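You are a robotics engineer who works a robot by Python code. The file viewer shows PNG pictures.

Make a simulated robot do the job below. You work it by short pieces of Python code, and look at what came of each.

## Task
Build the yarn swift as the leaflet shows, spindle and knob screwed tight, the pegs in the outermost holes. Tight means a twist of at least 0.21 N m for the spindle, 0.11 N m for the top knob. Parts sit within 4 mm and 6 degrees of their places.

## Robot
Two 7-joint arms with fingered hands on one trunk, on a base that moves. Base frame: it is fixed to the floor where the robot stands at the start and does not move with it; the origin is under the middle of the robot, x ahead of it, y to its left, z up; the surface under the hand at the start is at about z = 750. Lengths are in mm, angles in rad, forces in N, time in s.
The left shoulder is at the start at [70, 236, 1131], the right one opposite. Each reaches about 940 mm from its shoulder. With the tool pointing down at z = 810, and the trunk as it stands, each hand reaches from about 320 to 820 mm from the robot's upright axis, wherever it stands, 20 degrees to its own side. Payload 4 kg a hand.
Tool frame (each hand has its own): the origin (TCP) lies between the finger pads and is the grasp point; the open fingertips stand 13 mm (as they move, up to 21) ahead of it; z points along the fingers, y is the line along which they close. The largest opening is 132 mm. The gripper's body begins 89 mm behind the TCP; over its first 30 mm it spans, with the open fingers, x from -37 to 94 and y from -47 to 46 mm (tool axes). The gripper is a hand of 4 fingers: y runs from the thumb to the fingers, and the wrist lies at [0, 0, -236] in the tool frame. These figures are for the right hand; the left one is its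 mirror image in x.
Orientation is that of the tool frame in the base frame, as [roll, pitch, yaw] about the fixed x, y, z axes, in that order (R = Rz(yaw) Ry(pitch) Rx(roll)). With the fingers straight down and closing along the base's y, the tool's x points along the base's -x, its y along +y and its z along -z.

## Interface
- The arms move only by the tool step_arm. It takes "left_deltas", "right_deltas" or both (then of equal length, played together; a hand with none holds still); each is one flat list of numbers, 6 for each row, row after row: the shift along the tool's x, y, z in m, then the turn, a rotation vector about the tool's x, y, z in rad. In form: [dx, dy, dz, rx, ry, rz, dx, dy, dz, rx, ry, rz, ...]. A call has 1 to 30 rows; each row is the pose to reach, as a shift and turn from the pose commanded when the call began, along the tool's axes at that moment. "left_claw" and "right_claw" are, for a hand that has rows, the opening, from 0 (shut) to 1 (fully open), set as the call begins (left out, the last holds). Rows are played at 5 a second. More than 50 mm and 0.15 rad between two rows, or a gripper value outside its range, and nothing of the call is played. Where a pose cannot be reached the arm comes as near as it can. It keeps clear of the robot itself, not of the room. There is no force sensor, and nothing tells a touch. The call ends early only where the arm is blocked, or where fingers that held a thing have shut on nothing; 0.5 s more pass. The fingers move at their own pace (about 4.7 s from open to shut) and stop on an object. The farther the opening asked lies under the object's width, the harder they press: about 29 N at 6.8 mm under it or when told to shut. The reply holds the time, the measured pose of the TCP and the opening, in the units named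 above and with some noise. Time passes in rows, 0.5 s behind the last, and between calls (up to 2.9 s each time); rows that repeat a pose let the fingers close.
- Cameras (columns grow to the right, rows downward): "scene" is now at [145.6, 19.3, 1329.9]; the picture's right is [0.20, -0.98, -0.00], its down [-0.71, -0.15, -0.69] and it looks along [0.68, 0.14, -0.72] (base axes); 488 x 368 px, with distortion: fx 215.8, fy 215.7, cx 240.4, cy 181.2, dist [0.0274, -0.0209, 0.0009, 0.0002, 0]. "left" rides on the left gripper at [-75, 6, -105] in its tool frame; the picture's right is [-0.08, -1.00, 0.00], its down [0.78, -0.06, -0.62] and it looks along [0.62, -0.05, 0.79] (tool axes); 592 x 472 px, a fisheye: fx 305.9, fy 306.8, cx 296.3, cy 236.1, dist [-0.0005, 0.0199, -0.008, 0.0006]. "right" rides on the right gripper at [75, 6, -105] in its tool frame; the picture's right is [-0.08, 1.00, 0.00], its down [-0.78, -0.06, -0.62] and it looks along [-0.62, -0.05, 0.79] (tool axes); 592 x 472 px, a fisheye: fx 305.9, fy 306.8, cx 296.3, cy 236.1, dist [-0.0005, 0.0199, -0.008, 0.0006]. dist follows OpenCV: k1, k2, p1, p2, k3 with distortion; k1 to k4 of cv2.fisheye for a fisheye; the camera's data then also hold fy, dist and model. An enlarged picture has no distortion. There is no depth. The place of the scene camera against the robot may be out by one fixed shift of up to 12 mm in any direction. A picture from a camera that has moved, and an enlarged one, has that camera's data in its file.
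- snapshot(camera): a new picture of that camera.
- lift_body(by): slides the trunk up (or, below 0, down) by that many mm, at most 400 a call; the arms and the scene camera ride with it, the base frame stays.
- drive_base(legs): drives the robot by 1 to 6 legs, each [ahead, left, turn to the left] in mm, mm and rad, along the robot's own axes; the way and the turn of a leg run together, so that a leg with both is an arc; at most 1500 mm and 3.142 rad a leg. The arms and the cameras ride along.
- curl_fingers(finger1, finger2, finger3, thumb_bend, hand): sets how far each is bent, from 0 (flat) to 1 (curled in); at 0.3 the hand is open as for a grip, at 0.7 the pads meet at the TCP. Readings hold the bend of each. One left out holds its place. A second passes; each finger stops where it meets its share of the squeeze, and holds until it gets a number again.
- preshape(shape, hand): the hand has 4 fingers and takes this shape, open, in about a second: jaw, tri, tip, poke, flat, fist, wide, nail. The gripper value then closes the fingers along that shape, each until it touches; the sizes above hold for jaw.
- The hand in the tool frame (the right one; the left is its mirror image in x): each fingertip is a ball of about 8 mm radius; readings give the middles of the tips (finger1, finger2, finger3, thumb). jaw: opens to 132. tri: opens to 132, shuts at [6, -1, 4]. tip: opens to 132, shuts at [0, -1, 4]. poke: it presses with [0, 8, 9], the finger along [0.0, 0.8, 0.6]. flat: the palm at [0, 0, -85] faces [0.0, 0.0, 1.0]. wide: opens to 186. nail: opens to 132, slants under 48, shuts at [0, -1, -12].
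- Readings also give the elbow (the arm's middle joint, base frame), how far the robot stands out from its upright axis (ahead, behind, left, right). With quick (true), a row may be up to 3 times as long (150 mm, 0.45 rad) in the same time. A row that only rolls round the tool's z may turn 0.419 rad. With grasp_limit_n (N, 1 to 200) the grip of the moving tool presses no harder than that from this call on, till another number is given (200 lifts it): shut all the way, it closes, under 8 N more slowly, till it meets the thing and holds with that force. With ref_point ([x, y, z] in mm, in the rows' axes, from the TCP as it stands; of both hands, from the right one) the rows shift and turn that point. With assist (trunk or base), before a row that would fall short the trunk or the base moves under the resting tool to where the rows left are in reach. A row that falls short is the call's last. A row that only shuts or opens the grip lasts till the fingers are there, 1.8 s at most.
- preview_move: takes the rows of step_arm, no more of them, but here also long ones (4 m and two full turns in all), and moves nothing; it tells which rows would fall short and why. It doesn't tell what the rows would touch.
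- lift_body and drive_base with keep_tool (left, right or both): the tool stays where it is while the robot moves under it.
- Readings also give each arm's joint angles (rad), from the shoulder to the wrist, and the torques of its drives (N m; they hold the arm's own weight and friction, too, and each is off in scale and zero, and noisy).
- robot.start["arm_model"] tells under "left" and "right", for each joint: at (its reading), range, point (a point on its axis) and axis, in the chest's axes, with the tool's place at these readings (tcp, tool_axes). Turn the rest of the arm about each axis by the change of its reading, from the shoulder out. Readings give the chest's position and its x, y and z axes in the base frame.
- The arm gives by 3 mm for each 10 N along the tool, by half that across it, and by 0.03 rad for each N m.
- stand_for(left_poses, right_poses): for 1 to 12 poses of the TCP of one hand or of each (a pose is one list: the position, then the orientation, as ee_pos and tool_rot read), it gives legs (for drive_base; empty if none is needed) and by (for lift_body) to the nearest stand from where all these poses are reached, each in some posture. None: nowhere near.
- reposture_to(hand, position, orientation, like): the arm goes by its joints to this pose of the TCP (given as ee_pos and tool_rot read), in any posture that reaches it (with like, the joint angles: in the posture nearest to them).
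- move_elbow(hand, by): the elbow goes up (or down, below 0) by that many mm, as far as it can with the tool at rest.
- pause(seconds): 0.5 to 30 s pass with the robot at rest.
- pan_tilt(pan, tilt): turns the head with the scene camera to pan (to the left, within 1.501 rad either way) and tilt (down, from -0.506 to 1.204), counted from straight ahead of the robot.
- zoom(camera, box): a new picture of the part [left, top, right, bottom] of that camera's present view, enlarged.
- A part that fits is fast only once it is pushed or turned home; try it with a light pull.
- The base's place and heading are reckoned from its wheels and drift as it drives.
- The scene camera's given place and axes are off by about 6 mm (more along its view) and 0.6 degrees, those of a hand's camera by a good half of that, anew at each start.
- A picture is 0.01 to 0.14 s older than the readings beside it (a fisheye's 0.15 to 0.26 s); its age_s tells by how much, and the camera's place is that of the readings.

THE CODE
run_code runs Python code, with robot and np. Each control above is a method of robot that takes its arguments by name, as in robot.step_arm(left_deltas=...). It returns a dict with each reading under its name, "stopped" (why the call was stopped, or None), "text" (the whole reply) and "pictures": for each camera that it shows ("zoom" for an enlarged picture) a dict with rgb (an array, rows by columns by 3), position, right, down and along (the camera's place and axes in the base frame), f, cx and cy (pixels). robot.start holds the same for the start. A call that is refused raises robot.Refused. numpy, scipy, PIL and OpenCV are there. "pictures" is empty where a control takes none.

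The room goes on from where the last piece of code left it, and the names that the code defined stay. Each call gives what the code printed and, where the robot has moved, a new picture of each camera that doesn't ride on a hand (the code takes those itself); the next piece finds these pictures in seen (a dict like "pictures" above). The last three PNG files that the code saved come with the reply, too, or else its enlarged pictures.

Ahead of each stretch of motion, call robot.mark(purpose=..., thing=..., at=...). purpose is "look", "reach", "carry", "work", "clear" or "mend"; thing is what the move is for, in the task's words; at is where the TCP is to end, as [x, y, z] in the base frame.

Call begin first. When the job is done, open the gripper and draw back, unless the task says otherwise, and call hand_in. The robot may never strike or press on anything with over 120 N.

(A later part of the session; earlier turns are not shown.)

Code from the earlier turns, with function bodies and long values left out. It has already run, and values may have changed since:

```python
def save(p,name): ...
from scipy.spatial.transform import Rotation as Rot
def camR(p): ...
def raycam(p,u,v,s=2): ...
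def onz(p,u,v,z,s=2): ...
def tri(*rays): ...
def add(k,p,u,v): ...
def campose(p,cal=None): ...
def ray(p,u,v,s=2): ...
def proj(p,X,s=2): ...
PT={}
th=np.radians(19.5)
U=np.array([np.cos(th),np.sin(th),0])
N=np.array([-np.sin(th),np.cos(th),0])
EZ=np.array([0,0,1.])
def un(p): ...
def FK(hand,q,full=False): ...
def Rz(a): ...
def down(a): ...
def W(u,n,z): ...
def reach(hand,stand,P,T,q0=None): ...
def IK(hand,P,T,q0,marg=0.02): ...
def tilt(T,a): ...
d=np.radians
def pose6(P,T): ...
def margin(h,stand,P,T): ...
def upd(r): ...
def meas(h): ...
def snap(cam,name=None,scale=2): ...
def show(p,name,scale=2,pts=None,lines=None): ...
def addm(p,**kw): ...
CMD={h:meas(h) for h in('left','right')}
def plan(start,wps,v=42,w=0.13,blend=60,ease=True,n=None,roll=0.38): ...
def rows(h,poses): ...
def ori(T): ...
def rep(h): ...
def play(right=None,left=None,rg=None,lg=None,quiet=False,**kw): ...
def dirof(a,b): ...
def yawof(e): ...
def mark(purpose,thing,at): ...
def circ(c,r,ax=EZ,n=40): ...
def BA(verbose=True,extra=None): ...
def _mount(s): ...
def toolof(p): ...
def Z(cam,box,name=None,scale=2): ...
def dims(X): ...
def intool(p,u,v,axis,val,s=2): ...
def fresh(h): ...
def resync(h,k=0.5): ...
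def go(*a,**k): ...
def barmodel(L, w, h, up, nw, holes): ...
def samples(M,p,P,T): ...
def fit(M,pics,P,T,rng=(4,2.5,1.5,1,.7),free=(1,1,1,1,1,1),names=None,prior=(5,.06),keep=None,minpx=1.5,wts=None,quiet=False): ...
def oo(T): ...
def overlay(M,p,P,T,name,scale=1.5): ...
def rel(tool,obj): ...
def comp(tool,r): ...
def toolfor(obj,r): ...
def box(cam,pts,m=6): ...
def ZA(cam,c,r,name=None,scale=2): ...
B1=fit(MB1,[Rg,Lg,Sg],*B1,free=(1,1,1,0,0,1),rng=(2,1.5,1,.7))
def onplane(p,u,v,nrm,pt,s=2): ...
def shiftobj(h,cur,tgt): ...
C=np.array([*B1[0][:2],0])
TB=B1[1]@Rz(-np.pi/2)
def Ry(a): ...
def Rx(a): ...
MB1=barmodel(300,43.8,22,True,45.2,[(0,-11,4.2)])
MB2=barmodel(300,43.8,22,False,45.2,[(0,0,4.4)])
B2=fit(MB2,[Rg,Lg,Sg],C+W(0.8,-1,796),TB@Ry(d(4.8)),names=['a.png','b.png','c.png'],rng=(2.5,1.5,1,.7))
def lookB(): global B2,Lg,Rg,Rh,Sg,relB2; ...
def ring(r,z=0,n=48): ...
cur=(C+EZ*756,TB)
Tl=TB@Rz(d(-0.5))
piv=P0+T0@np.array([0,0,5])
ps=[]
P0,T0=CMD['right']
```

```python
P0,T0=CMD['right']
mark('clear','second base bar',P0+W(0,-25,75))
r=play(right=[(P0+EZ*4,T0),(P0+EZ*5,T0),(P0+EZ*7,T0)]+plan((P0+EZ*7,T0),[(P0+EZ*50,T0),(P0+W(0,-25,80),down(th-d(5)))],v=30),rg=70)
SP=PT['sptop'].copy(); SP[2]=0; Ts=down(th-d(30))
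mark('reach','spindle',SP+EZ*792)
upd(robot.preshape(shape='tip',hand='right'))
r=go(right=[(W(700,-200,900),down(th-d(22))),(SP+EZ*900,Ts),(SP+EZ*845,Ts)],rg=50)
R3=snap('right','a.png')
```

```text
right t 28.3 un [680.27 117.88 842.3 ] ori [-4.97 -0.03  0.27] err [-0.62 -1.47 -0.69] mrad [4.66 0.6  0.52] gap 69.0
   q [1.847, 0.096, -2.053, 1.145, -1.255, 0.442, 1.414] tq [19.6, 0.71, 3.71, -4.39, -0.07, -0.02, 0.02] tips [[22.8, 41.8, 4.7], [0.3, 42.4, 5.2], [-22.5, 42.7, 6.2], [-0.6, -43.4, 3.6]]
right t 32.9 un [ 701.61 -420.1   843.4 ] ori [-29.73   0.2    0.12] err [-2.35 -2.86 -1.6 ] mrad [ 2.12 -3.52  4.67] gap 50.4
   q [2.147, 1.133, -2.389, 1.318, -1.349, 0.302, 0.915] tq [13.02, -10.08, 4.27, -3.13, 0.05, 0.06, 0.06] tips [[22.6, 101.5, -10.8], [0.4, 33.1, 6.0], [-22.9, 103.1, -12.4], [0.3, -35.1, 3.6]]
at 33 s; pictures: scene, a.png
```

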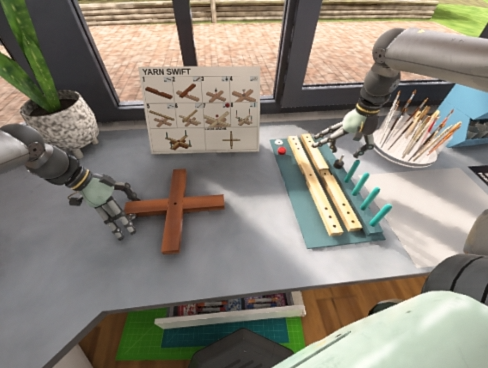

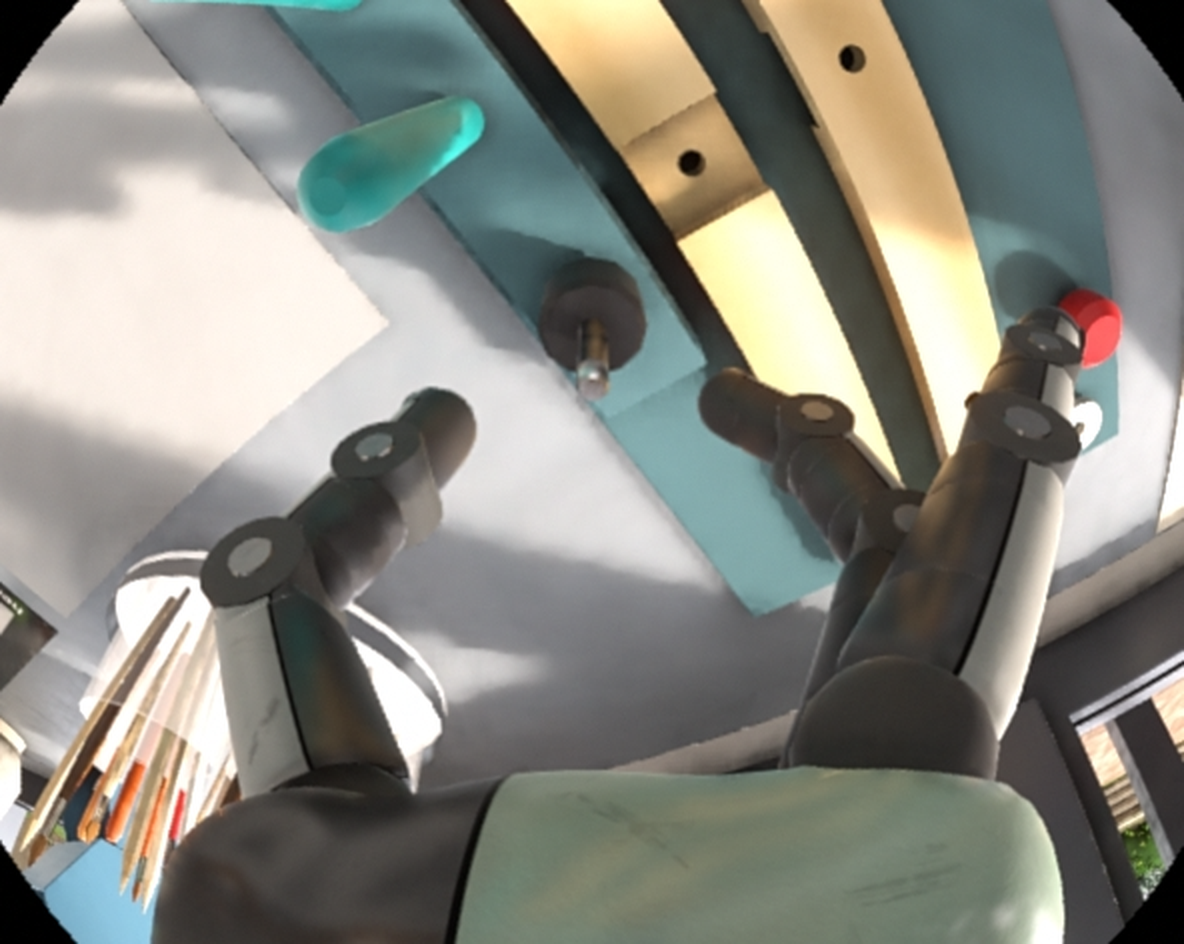

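```python
def revmodel(sides,circles):
    # sides: (r0,z0,r1,z1) silhouettes; circles: (r,z,part) part: 'all','near','far'
    def M(o):
        X=[];Tn=[]; a0=np.arctan2(o[1],o[0]); D=np.hypot(o[0],o[1])
        for r0,z0,r1,z1 in sides:
            k=(r1-r0)/(z1-z0); c=(r0+k*(o[2]-z0))/D
            if abs(c)>=1: continue
            for s in(1,-1):
                a=a0+s*np.arccos(c); e=np.array([np.cos(a),np.sin(a),0]); m=max(3,int(abs(z1-z0)))
                for t in (np.arange(m)+.5)/m:
                    X.append(e*(r0+t*(r1-r0))+EZ*(z0+t*(z1-z0))); tt=e*k+EZ; Tn.append(tt/np.linalg.norm(tt))
        for r,z,part in circles:
            m=max(16,int(r*4))
            for a in np.arange(m)/m*2*np.pi:
                c=np.cos(a)-r/D
                if (part=='near' and c<0.05) or (part=='far' and c>0): continue
                a=a+a0; X.append(np.array([r*np.cos(a),r*np.sin(a),z])); Tn.append(np.array([-np.sin(a),np.cos(a),0]))
        return np.array(X),np.array(Tn)
    return M
MSP=revmodel([(16.8,0,16.8,20),(4,23,4,53)],[(16.7,0,'near'),(15,22,'all'),(3,55,'all')])
Rg=ZA('right',SP+EZ*803,36); Sg=ZA('scene',SP+EZ*803,45)
SPN=fit(MSP,[Rg,Sg],SP+EZ*776,Rz(th),free=(1,1,1,0,0,0),names=['a.png','b.png'])
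print(un(Rg['tool'][0]),ori(Rg['tool'][1]))
Rk=Z('right',[130,10,450,130]); show(Rk,'c.png',1.5,pts=list(PT.values()))
```

```text
right 93 med res mm 0.17
   scene 136 med res mm 0.15
fit [ 709.16 -423.05  770.16] yaw,up.u,up.n [0. 0. 0.]
[ 699.91 -419.11  844.74] [-29.75   0.07   0.19]
at 33 s; pictures: a.png, b.png, c.png
```

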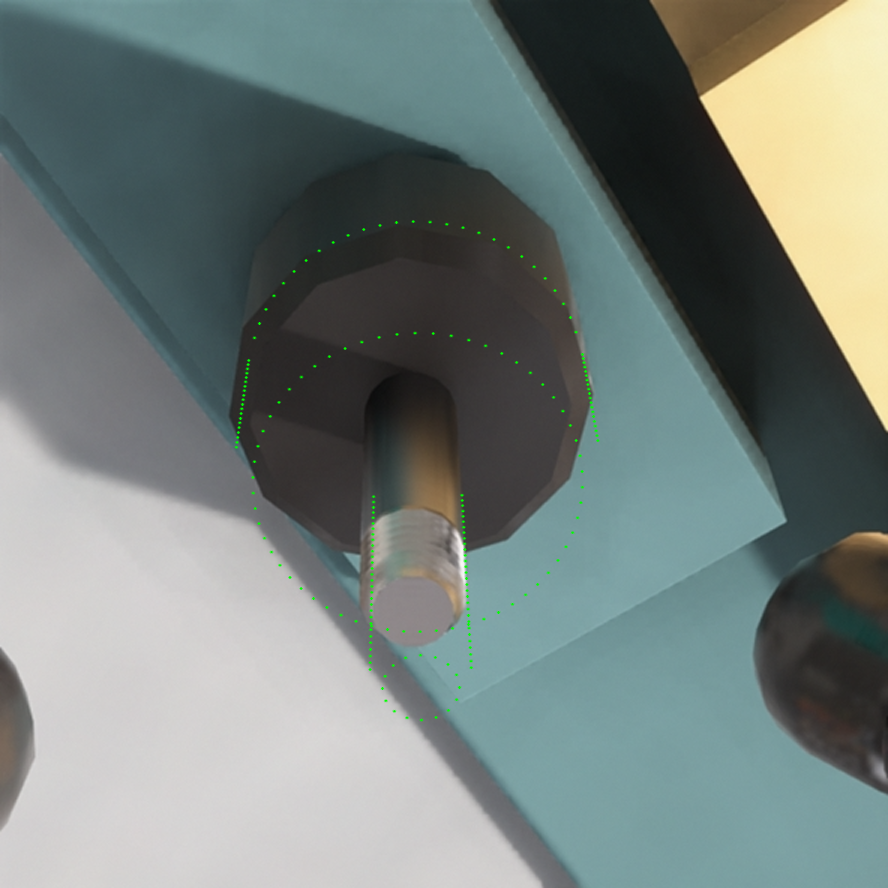

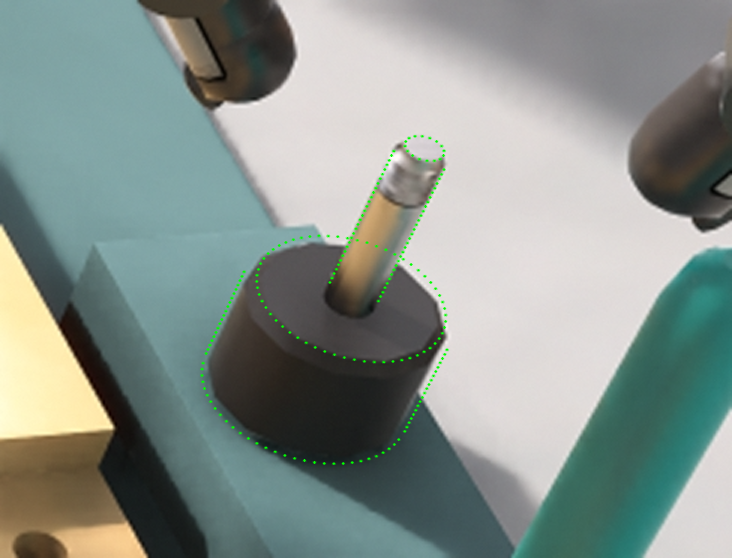

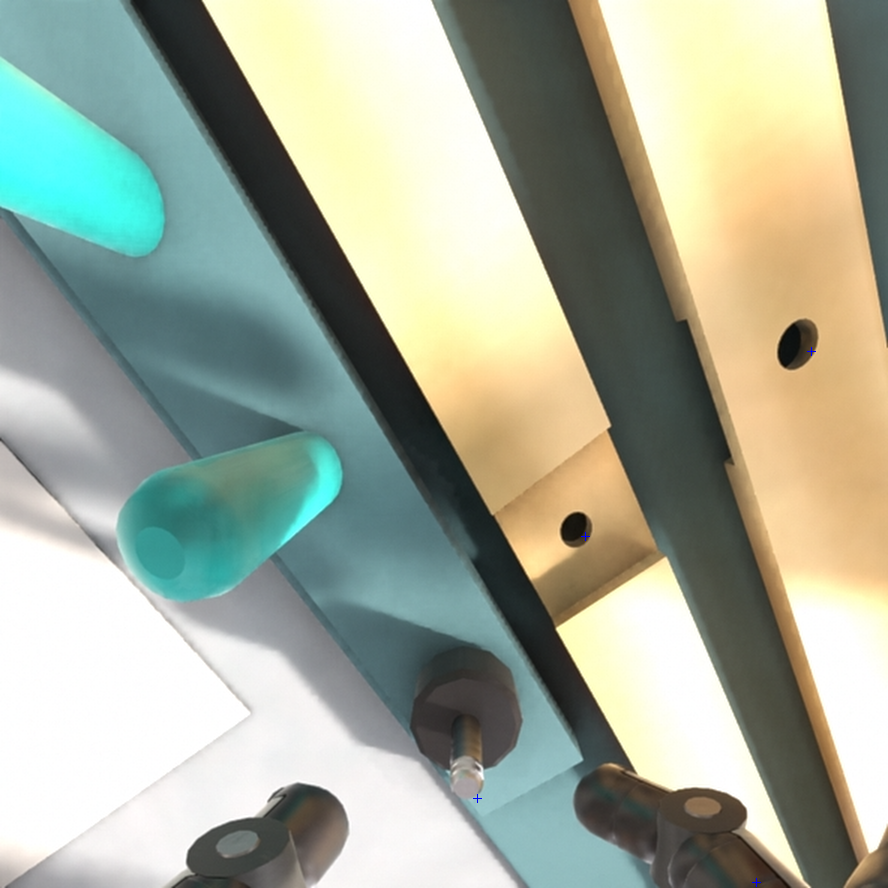

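```python
a=onz(Rg,415,610,831,1.5); b=onz(Rg,408,402,798,1.5); print(un(a),un(b))
SPN=fit(MSP,[Rg],b-EZ*22,Rz(th),free=(1,1,0,0,0,0),names=['a.png'],rng=(1,.7))
print('A1c',un(onz(Rk,576,529,765,1.5)),un(PT['A1c']),'A2c',un(onz(Rk,797,344,774,1.5)),un(PT['A2c']),'peg4',un(onz(Rk,160,553,871,1.5)))
print('rel',un(SPN[0]-Rg['tool'][0]))
```

```text
[ 700.26 -417.58  831.  ] [ 699.37 -417.42  798.  ]
   right 119 med res mm 0.12
fit [ 699.89 -417.58  776.  ] yaw,up.u,up.n [0. 0. 0.]
A1c [ 682.13 -368.72  765.  ] [ 685.05 -367.42  764.88] A2c [ 675.37 -310.81  774.  ] [ 678.33 -308.52  773.96] peg4 [ 631.38 -416.96  871.  ]
rel [ -0.02   1.53 -68.74]
at 33 s; pictures: a.png
```

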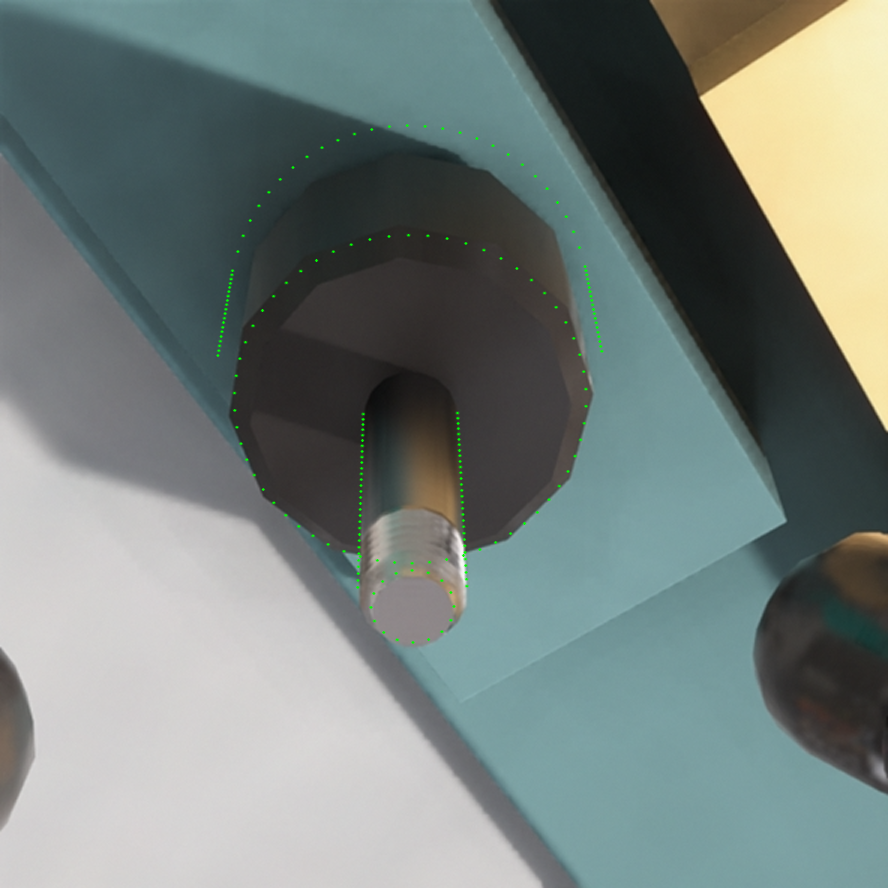

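```python
v1=onz(Rg,229,416,796,1.5); v2=onz(Rg,592,394,796,1.5); e=un(v2-v1); av=np.degrees(np.arctan2(-e[0],e[1])); print(np.linalg.norm(e),av)
MSP=revmodel([(15.1,0,15.1,20),(4,23,4,53)],[(15,0,'near'),(13.6,22,'near'),(3,55,'all')])
Ts=down(th+d(av-15))
P0,T0=CMD['right']; tgt=P0+W(0.3,1.5,794-844.2)+Ts[:,1]*0.5
r=go(right=[(tgt+EZ*25,Ts),(tgt,Ts)],v=20,rg=40)
Rg=ZA('right',meas('right')[0]+EZ*8,42)
SPN=fit(MSP,[Rg],Rg['tool'][0]-EZ*18,Rz(th),free=(1,1,1,0,0,0),names=['a.png'],rng=(2.5,1.5,1,.7))
print(rel(Rg['tool'],SPN)[0],un(Rg['tool'][0]))
Lg=ZA('left',SP+EZ*790,60,'b.png',1.5)
```

```text
31.432567242690627 -30.675927337148156
right t 35.1 un [ 704.3 -414.9  795.2] ori [-45.32   0.06  -0.11] err [-0.32  0.49  0.4 ] mrad [-1.84 -0.98  6.26] gap 40.6
   q [1.99, 1.129, -2.334, 1.3, -1.25, 0.272, 1.213] tq [13.08, -7.64, 4.38, -3.52, -0.01, 0.14, 0.0] tips [[23.4, 102.8, -11.6], [0.0, 27.1, 4.5], [-23.7, 100.9, -10.9], [0.5, -29.0, 2.3]]
   right 150 med res mm 0.11
fit [ 703.88 -415.93  774.45] yaw,up.u,up.n [0. 0. 0.]
[-0.78 -2.3  18.66] [ 704.97 -413.77  793.11]
at 35 s; pictures: scene, a.png, b.png
```

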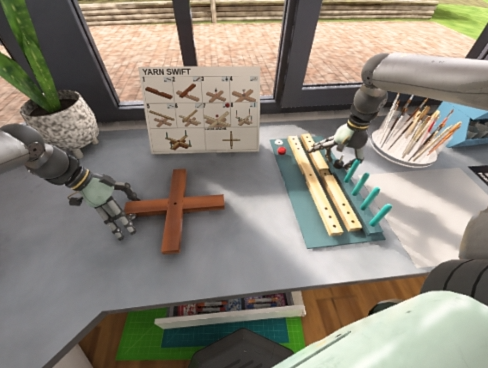

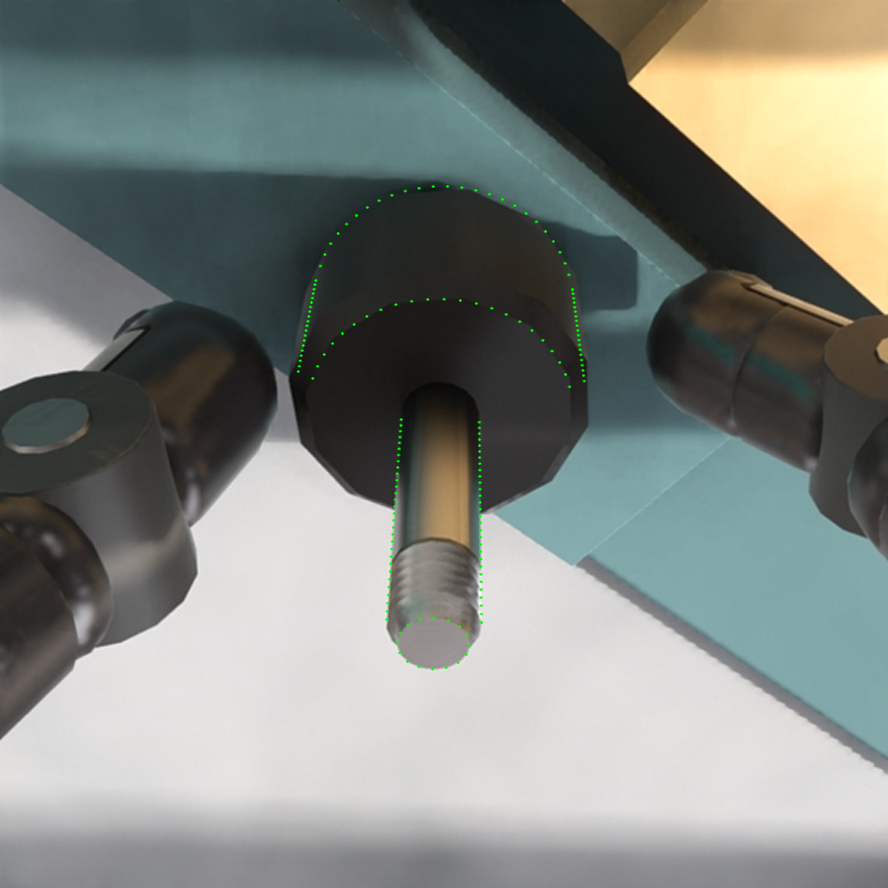

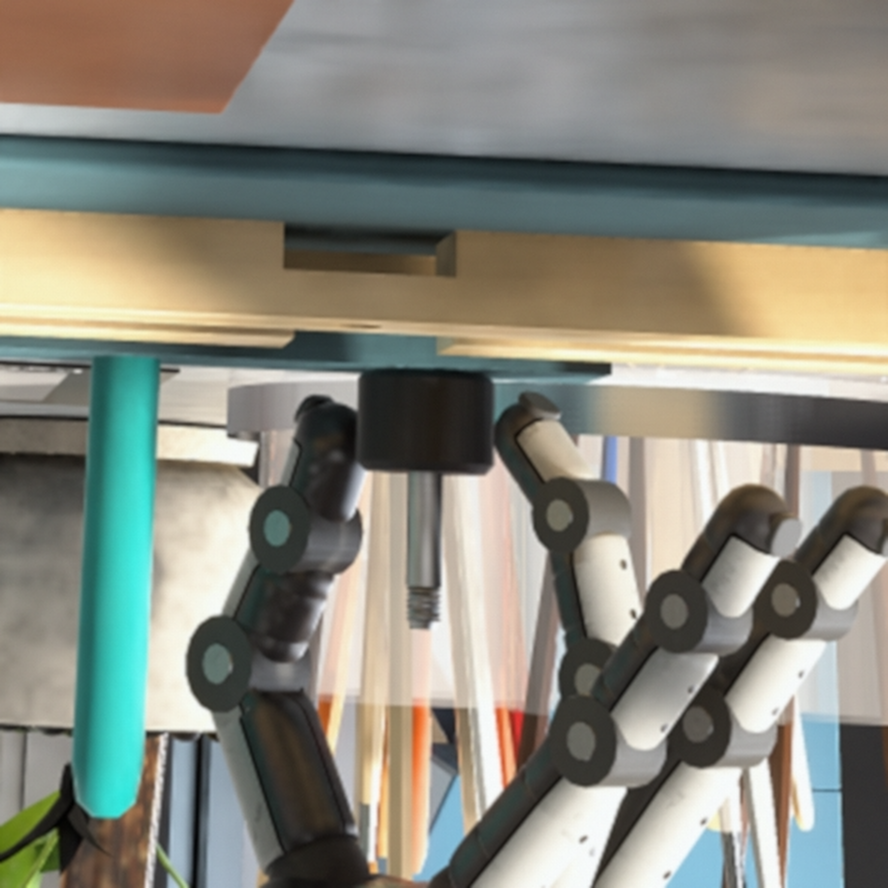

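```python
P0,T0=CMD['right']; P1=P0+T0@np.array([-0.7,-1.9,1.8])
r=play(right=[(P1,T0)]*2,rg=0,grasp_limit_n=22)
Rg=ZA('right',meas('right')[0]+EZ*8,42)
SPN=fit(MSP,[Rg],Rg['tool'][0]-EZ*17,Rz(th),free=(1,1,1,0,0,0),rng=(2,1.5,1,.7)); print(rel(Rg['tool'],SPN)[0])
mark('carry','spindle',C+EZ*800)
r=go(right=[(P1+EZ*35,T0),(P1+EZ*55+N*20,T0)],v=18,blend=10)
Rg=ZA('right',meas('right')[0]+EZ*3,45); Lg=ZA('left',meas('right')[0],55); Sg=ZA('scene',meas('right')[0],55)
SPN=fit(MSP,[Rg],Rg['tool'][0]-EZ*17,Rz(th),free=(1,1,1,1,1,0),names=['a.png'],rng=(2.5,1.5,1,.7)); print(rel(Rg['tool'],SPN))
overlay(MSP,Lg,*SPN,'b.png')
```

```text
right t 36.0 un [ 703.97 -415.53  792.9 ] ori [-45.32   0.06  -0.11] err [ 0.22  1.69 -0.1 ] mrad [-1.84 -0.98  6.26] gap 27.4
   q [1.99, 1.131, -2.334, 1.3, -1.248, 0.271, 1.21] tq [12.66, -7.48, 3.52, -3.04, -0.01, 0.23, 0.06] tips [[23.4, 102.8, -11.6], [0.0, 22.4, 6.1], [-22.4, 100.1, -10.2], [0.2, -25.5, 4.3]]
   right 148 med res mm 0.12
fit [ 702.21 -416.95  775.9 ] yaw,up.u,up.n [0. 0. 0.]
[ 0.09 -0.83 16.  ]
right t 37.5 un [ 705.69 -394.81  846.5 ] ori [-45.32   0.06  -0.11] err [ 1.93  2.4  -1.5 ] mrad [-1.84 -0.98  6.26] gap 28.1
   q [2.086, 1.119, -2.285, 1.337, -1.384, 0.269, 1.23] tq [13.26, -9.15, 4.86, -2.97, -0.15, 0.24, 0.04] tips [[23.6, 79.0, 3.2], [-0.5, 19.1, 4.0], [-22.1, 78.3, 2.8], [0.5, -22.9, 3.3]]
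   right 157 med res mm 0.16
fit [ 703.18 -395.82  834.05] yaw,up.u,up.n [ 0.01 -1.    1.19]
(array([ 0.55, -1.05, 13.1 ]), array([[-0.7 ,  0.71,  0.03],
       [ 0.71,  0.7 ,  0.  ],
       [-0.02,  0.02, -1.  ]]))
at 38 s; pictures: scene, a.png, b.png
```

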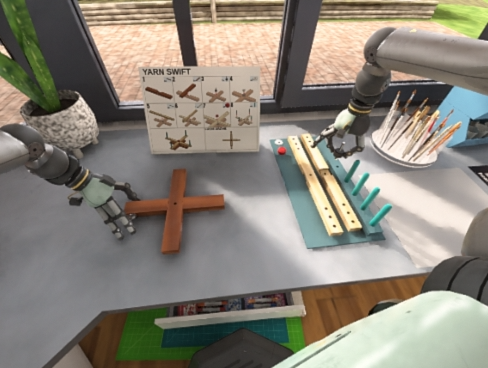

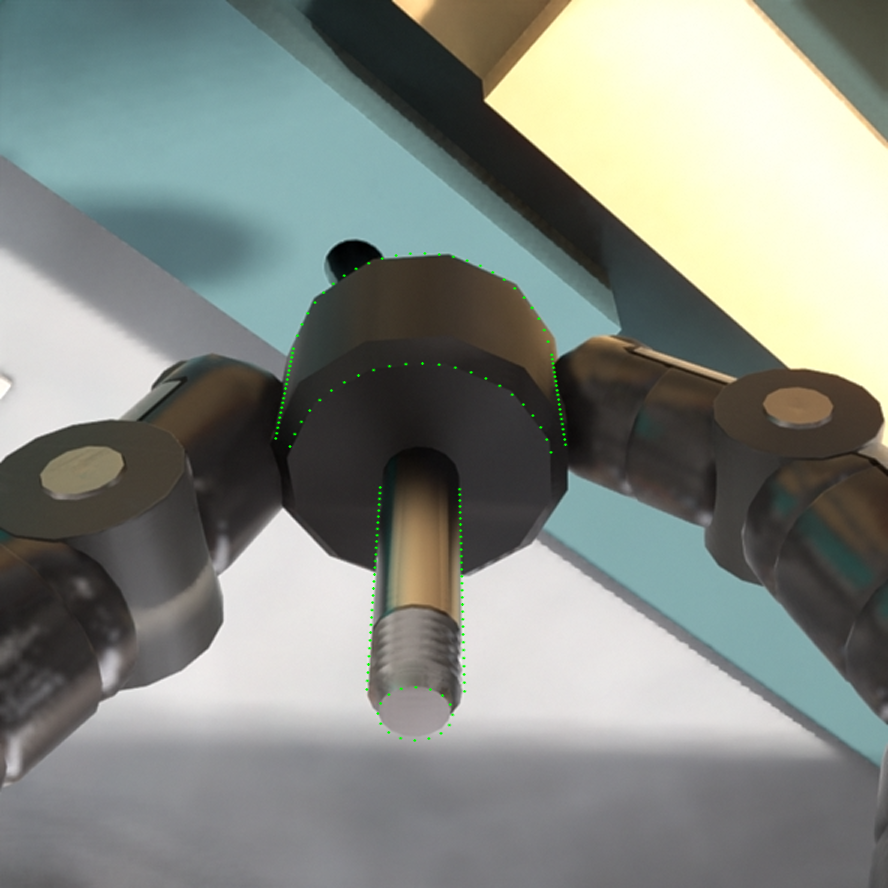

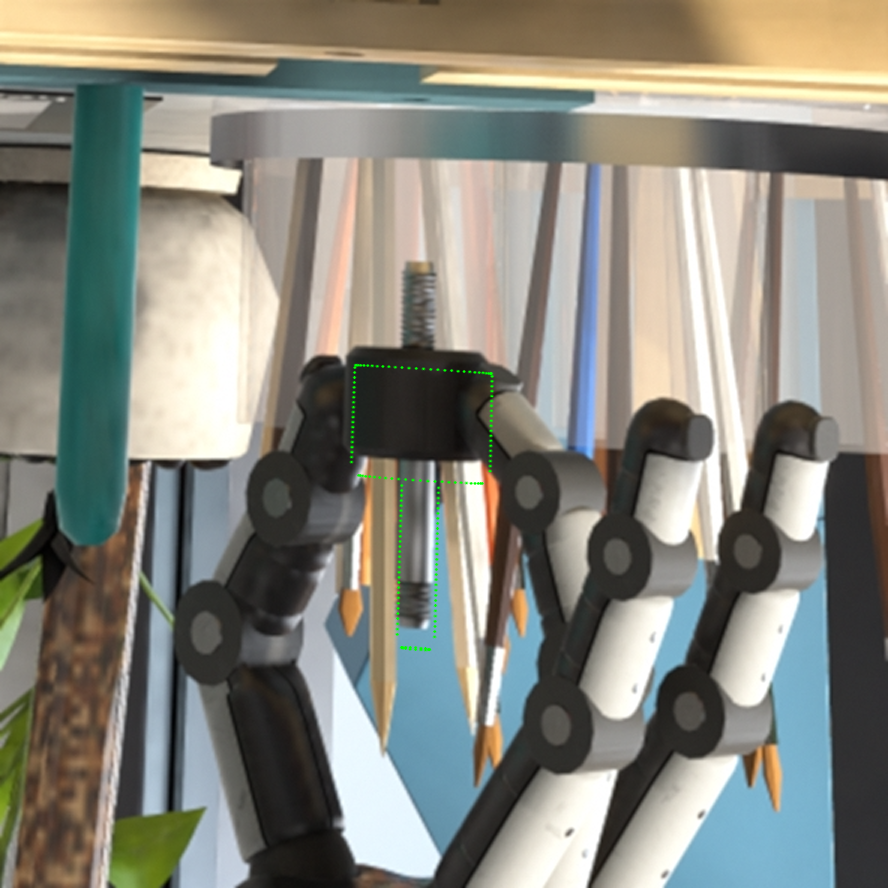

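```python
Sg=ZA('scene',C+EZ*770,140); Lg=ZA('left',C+EZ*780,40)
B1=fit(MB1,[Lg,Sg],*B1,free=(1,1,0,0,0,1),rng=(2,1.5,1,.7)); B2=fit(MB2,[Lg,Sg],B2[0],B1[1]@Rz(-np.pi/2),free=(1,1,1,0,0,1),rng=(2,1.5,1,.7))
C=np.array([*((B1[0]+B2[0])/2)[:2],0])
P0,T0=CMD['right']; Pe=C+EZ*816-down(th+d(225))[:,1]*(-1)
wp=[(P0+(Pe-P0)*f+EZ*dz,down(th+d(a))) for f,dz,a in((0.25,35,25),(0.6,45,130),(1,25,225),(1,0,225))]
try: r=go(right=wp,w=0.3)
except robot.Refused as e:
    print(e); r=go(right=wp,w=0.145)
Rg=ZA('right',meas('right')[0]-EZ*5,48,'a.png',1.5); Lg=ZA('left',C+EZ*805,50,'b.png',1.5); Sg=ZA('scene',C+EZ*800,55,'c.png',1.5)
```

```text
left 159 med res mm 0.19
   scene 426 med res mm 0.41
fit [616.75 147.78 772.43] yaw,up.u,up.n [88.37  0.    0.  ]
   left 88 med res mm 0.11
   scene 356 med res mm 0.19
fit [616.62 147.53 772.29] yaw,up.u,up.n [-2.17  0.    0.  ]
row 2 steps farther than a row can; nothing moved
right t 45.9 un [616.84 149.68 817.  ] ori [-135.27    0.31   -0.07] err [-0.55  2.73  1.  ] mrad [-1.14 -5.37 -4.74] gap 28.1
   q [1.974, 0.009, -2.26, 1.414, -0.939, 0.496, -2.222] tq [17.95, 3.01, 3.46, -5.62, -0.09, 0.05, 0.1] tips [[23.4, 77.0, 3.9], [-0.1, 20.3, 4.8], [-22.8, 77.9, 4.3], [-0.2, -22.3, 0.9]]
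at 46 s; pictures: scene, a.png, b.png, c.png
```

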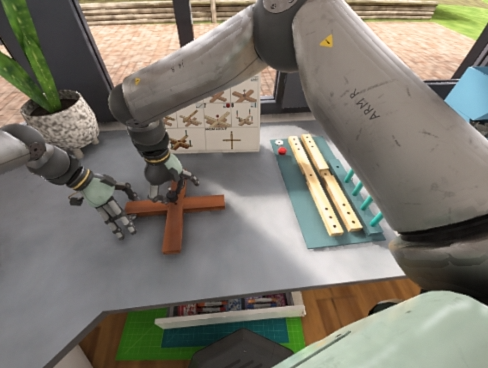

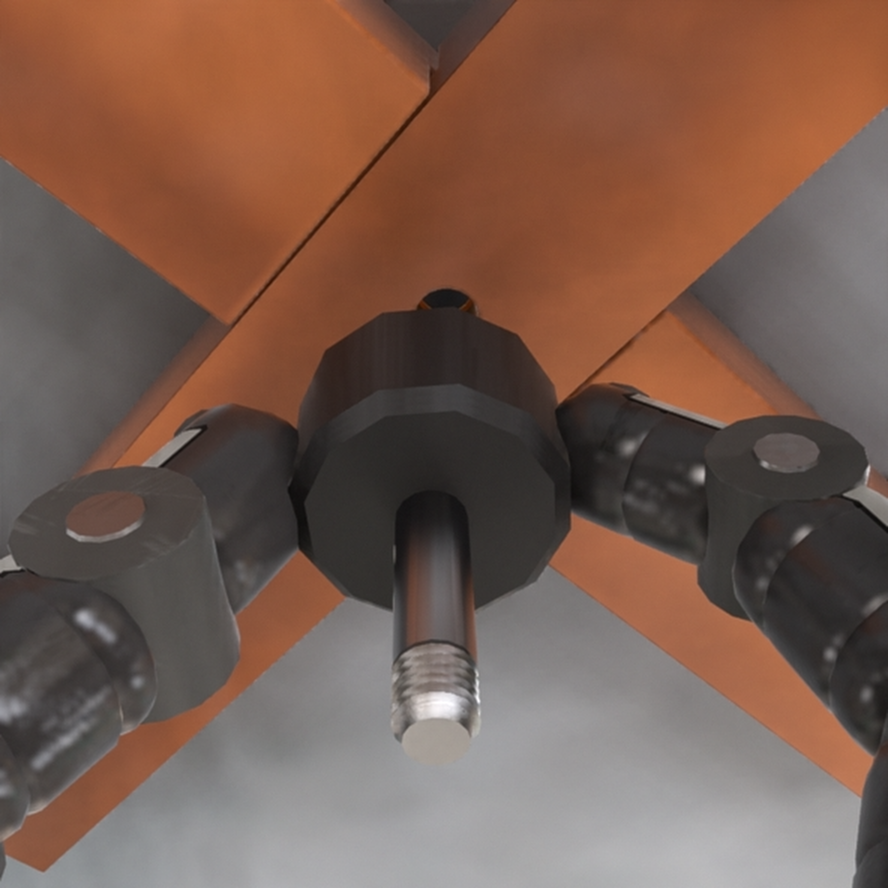

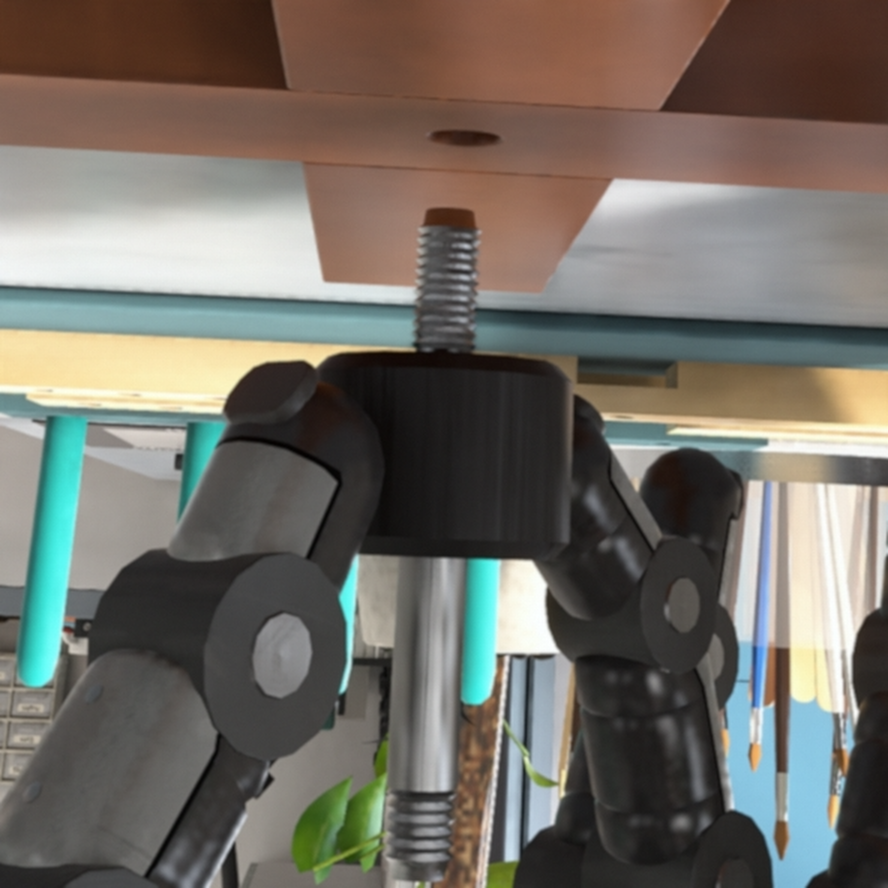

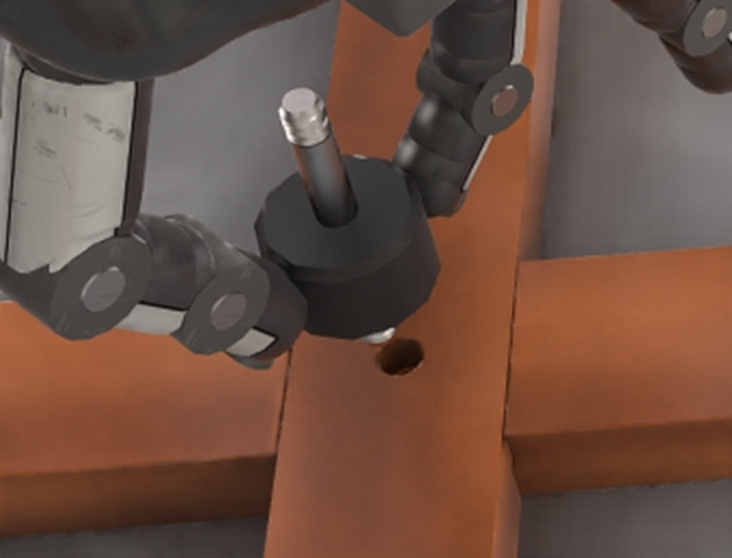

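```python
def reg(p,u,v,X,s=1.5):
    o,dd=ray(p,u,v,s); e=X-o; e=e-dd*(dd@e); p['position']=np.array(p['position'])+e
    if 'tool' in p: p['tool']=(p['tool'][0]+e,p['tool'][1])
    return un(e)
H=C+EZ*772.3
print(reg(Lg,464,137,H),reg(Sg,400,357,H),reg(Rg,446,316,H))
top,e=tri(ray(Lg,418,881,1.5),ray(Sg,298,100,1.5),ray(Rg,436,741,1.5)); print(un(top-H),e)
tip,e=tri(ray(Lg,450,210,1.5),ray(Sg,378,333,1.5)); print(un(tip-H),e)
MSP=revmodel([(15.1,2,15.1,20),(3.9,23,3.9,53),(3.8,-15,3.8,-1)],[(13.6,22,'near'),(3,55,'all'),(3,-17.5,'near')])
SPN=fit(MSP,[Rg,Lg,Sg],tip+(top-tip)*17.5/72.5,Rz(th),free=(1,1,1,1,1,0),names=[None,'b.png'],rng=(1.2,1,.7))
print('tip',un(SPN[0]-17.5*SPN[1][:,2]-H),'in tool',rel(Rg['tool'],SPN)[0])
```

```text
[ 0.47  0.01 -0.03] [0.04 0.47 0.15] [ 0.13 -1.12  0.3 ]
[-0.67  1.25 83.44] [0.24 0.23 0.07]
[-1.06  2.25  9.86] [0.23 0.23]
   right 123 med res mm 0.13
   left 143 med res mm 0.21
   scene 117 med res mm 0.19
fit [615.69 149.21 800.4 ] yaw,up.u,up.n [-0.   -0.11 -0.37]
tip [-0.96  1.67 10.6 ] in tool [ 0.26 -0.19 14.96]
at 46 s; pictures: b.png
```

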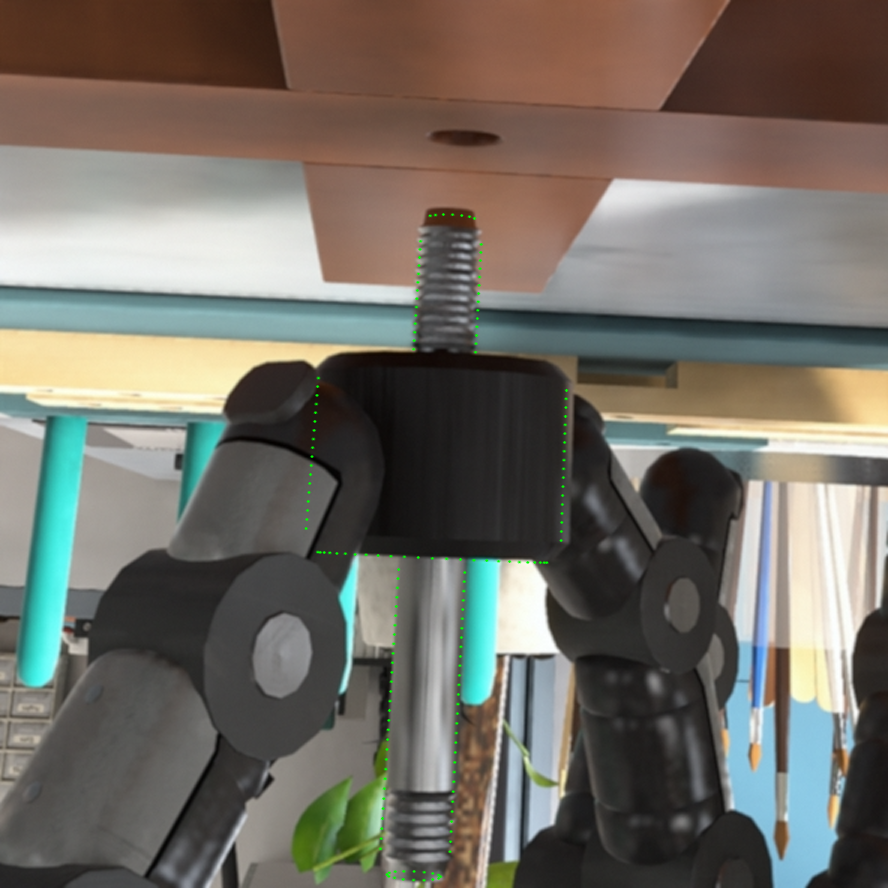

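```python
MSP=revmodel([(15.1,2,15.1,20),(3.9,23,3.9,53),(3.8,-15,3.8,-1)],[(13.6,22,'near'),(3,55.5,'all')])
P0,T0=CMD['right']; P1=P0+W(1.0,-1.8,0)
r=play(right=[(P1-EZ*z,T0) for z in(3,7,10,12,14)])
def lookS(r=42):
    global Lg,Sg
    Lg=ZA('left',C+EZ*805,r,'b.png',1.5); Sg=ZA('scene',C+EZ*795,50,'c.png',1.5)
lookS()
```

```text
right t 47.2 un [617.6  147.61 801.5 ] ori [-135.04   -0.06   -0.02] err [-0.79  2.46 -0.5 ] mrad [-0.29  1.13 -0.74] gap 28.1
   q [1.948, 0.007, -2.272, 1.403, -0.925, 0.483, -2.232] tq [18.28, 1.6, 3.05, -5.81, -0.05, -0.01, 0.02] tips [[23.4, 77.0, 3.9], [-0.1, 20.3, 4.8], [-22.8, 77.9, 4.3], [-0.2, -22.3, 0.9]]
at 47 s; pictures: scene, b.png, c.png
```

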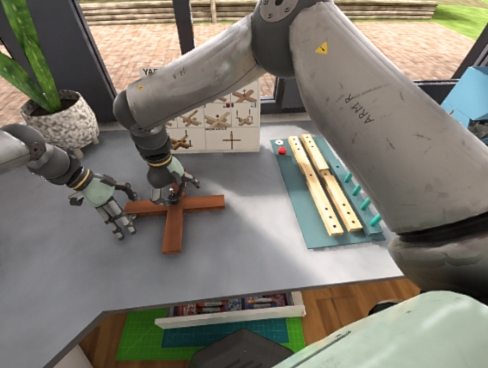

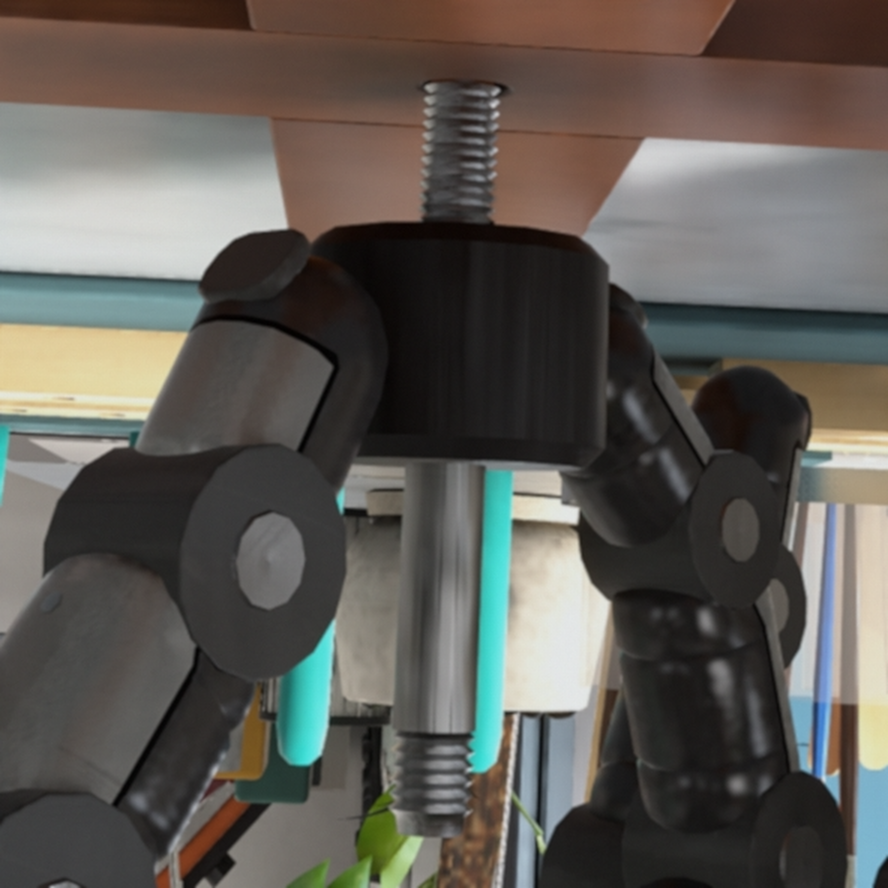

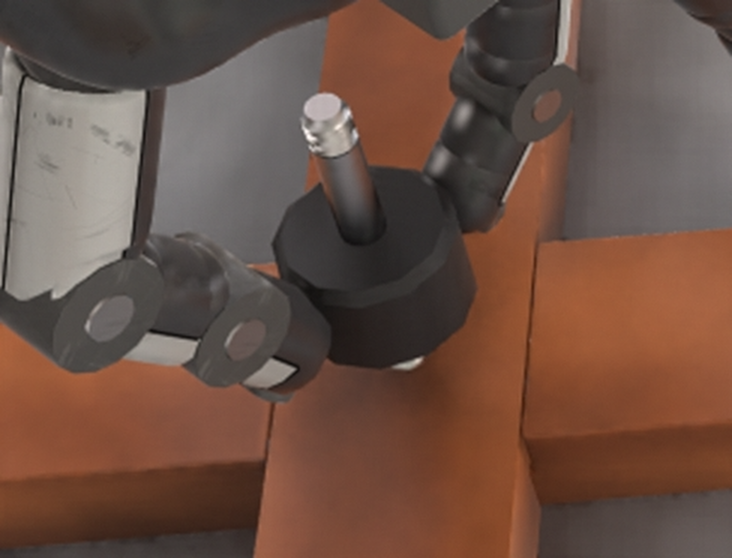

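```python
MSZ=revmodel([(3.9,23,3.9,46)],[(3,55.5,'near'),(13.6,22,'far'),(13.6,0,'near'),(4,46,'near')])
def gapS(guess,names=('b.png',)):
    global Lg,SPN
    Lg=ZA('left',C+EZ*797,42)
    b=fit(MB2,[Lg],*B2,free=(0,0,1,0,0,0),rng=(2,1,.7),quiet=True,keep=lambda j,X,uv:(X[:,2]>-1)&(X[:,1]>20)&(np.abs(X[:,0])>24))
    b1=fit(MB1,[Lg],B1[0]+EZ*(b[0][2]-B2[0][2]),B1[1],free=(1,0,0,0,0,0),rng=(2,1,.7),quiet=True,keep=lambda j,X,uv:(X[:,2]>-1)&(X[:,0]>24))
    Lg['position']=Lg['position']-(b1[0]-B1[0])
    SPN=fit(MSZ,[Lg],C+EZ*(772.3+guess),Rz(th),free=(1,0,1,0,0,0),rng=(2,1.2,.7),names=list(names),quiet=True)
    print('gap %.2f'%(SPN[0][2]-772.3),'du %.2f'%((SPN[0]-C)@U),'cam shift',un(b1[0]-B1[0]))
    return SPN[0][2]-772.3
gapS(14)
P0,T0=CMD['right']
r=play(right=[(P0-EZ*z,T0) for z in(3,6,8,9.5)])
gapS(6)
```

```text
gap 15.95 du 0.02 cam shift [-0.26  0.09  0.11]
right t 48.1 un [619.31 146.15 793.4 ] ori [-135.04    0.11   -0.02] err [0.92 1.01 0.9 ] mrad [-0.42 -1.83 -0.74] gap 28.1
   q [1.902, 0.021, -2.231, 1.384, -0.976, 0.442, -2.269] tq [18.03, 2.13, 2.8, -5.35, -0.47, 0.02, 0.07] tips [[23.4, 77.0, 3.9], [-0.1, 20.3, 4.8], [-22.8, 77.9, 4.3], [0.6, -21.7, 3.4]]
gap 6.33 du 0.53 cam shift [-0.04  0.01  0.19]
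at 48 s; pictures: scene, b.png
```

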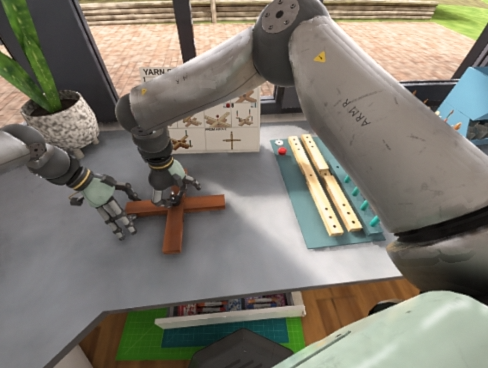

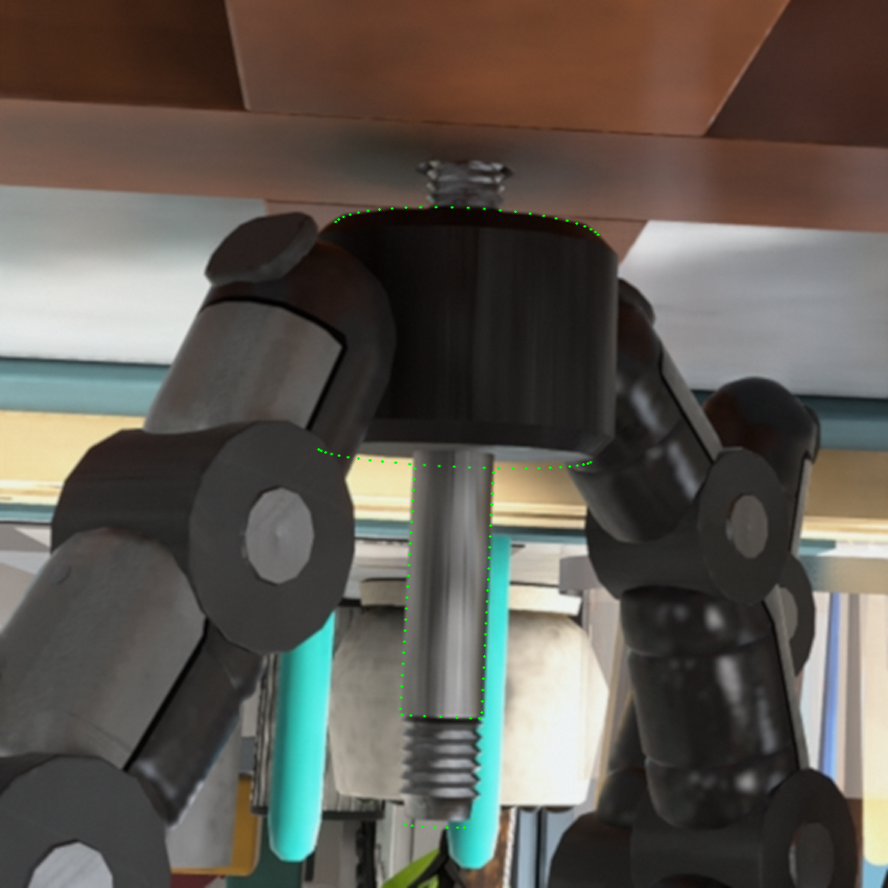

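```python
def rollposes(P0,T0,ang,dz0=0,dz=0,step=0.38,dP=np.zeros(3)):
    """ang>0: clockwise from above. dz0, dP: shift made in the first two slow rows; dz: spread over the turn"""
    sg=np.sign(ang); A=abs(ang); a=[min(.05,A/4),min(.19,A/2)]
    rest=A-a[-1]; m=1
    prof=lambda m:np.minimum(1,np.minimum((np.arange(m)+2)/3,(m-np.arange(m))/2.5))
    while prof(m).sum()*step<rest: m+=1
    a+=list(a[-1]+np.cumsum(prof(m))/prof(m).sum()*rest)
    return [(P0+(dP-EZ*dz0)*(0.6 if i==0 else 1)-EZ*dz*x/A,T0@Rz(sg*x)) for i,x in enumerate(a)]
P0,T0=CMD['right']
mark('work','spindle',P0-EZ*6)
try: r=play(right=rollposes(P0,T0,d(270),2.5,1.5,dP=-U*0.4))
except robot.Refused as e:
    print(e); r=play(right=rollposes(P0,T0,d(270),3.5,0,dP=-U*0.4))
gapS(4); Sg=ZA('scene',C+EZ*785,60,'c.png',1.5)
```

```text
right t 51.7 un [618.87 147.9  792.3 ] ori [-45.15   0.03   0.43] err [0.88 2.75 3.8 ] mrad [ 7.49 -0.43 -2.55] gap 28.6
   q [1.751, 0.093, -1.972, 1.312, -1.23, 0.276, 2.292] tq [16.03, 1.86, 3.03, -3.01, -0.38, -0.22, 0.09] tips [[23.4, 77.0, 3.9], [0.3, 19.7, 4.4], [-22.8, 77.9, 4.3], [0.1, -23.3, 2.2]]
gap 3.92 du 0.25 cam shift [-0.12  0.04  0.26]
at 52 s; pictures: scene, b.png, c.png
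```

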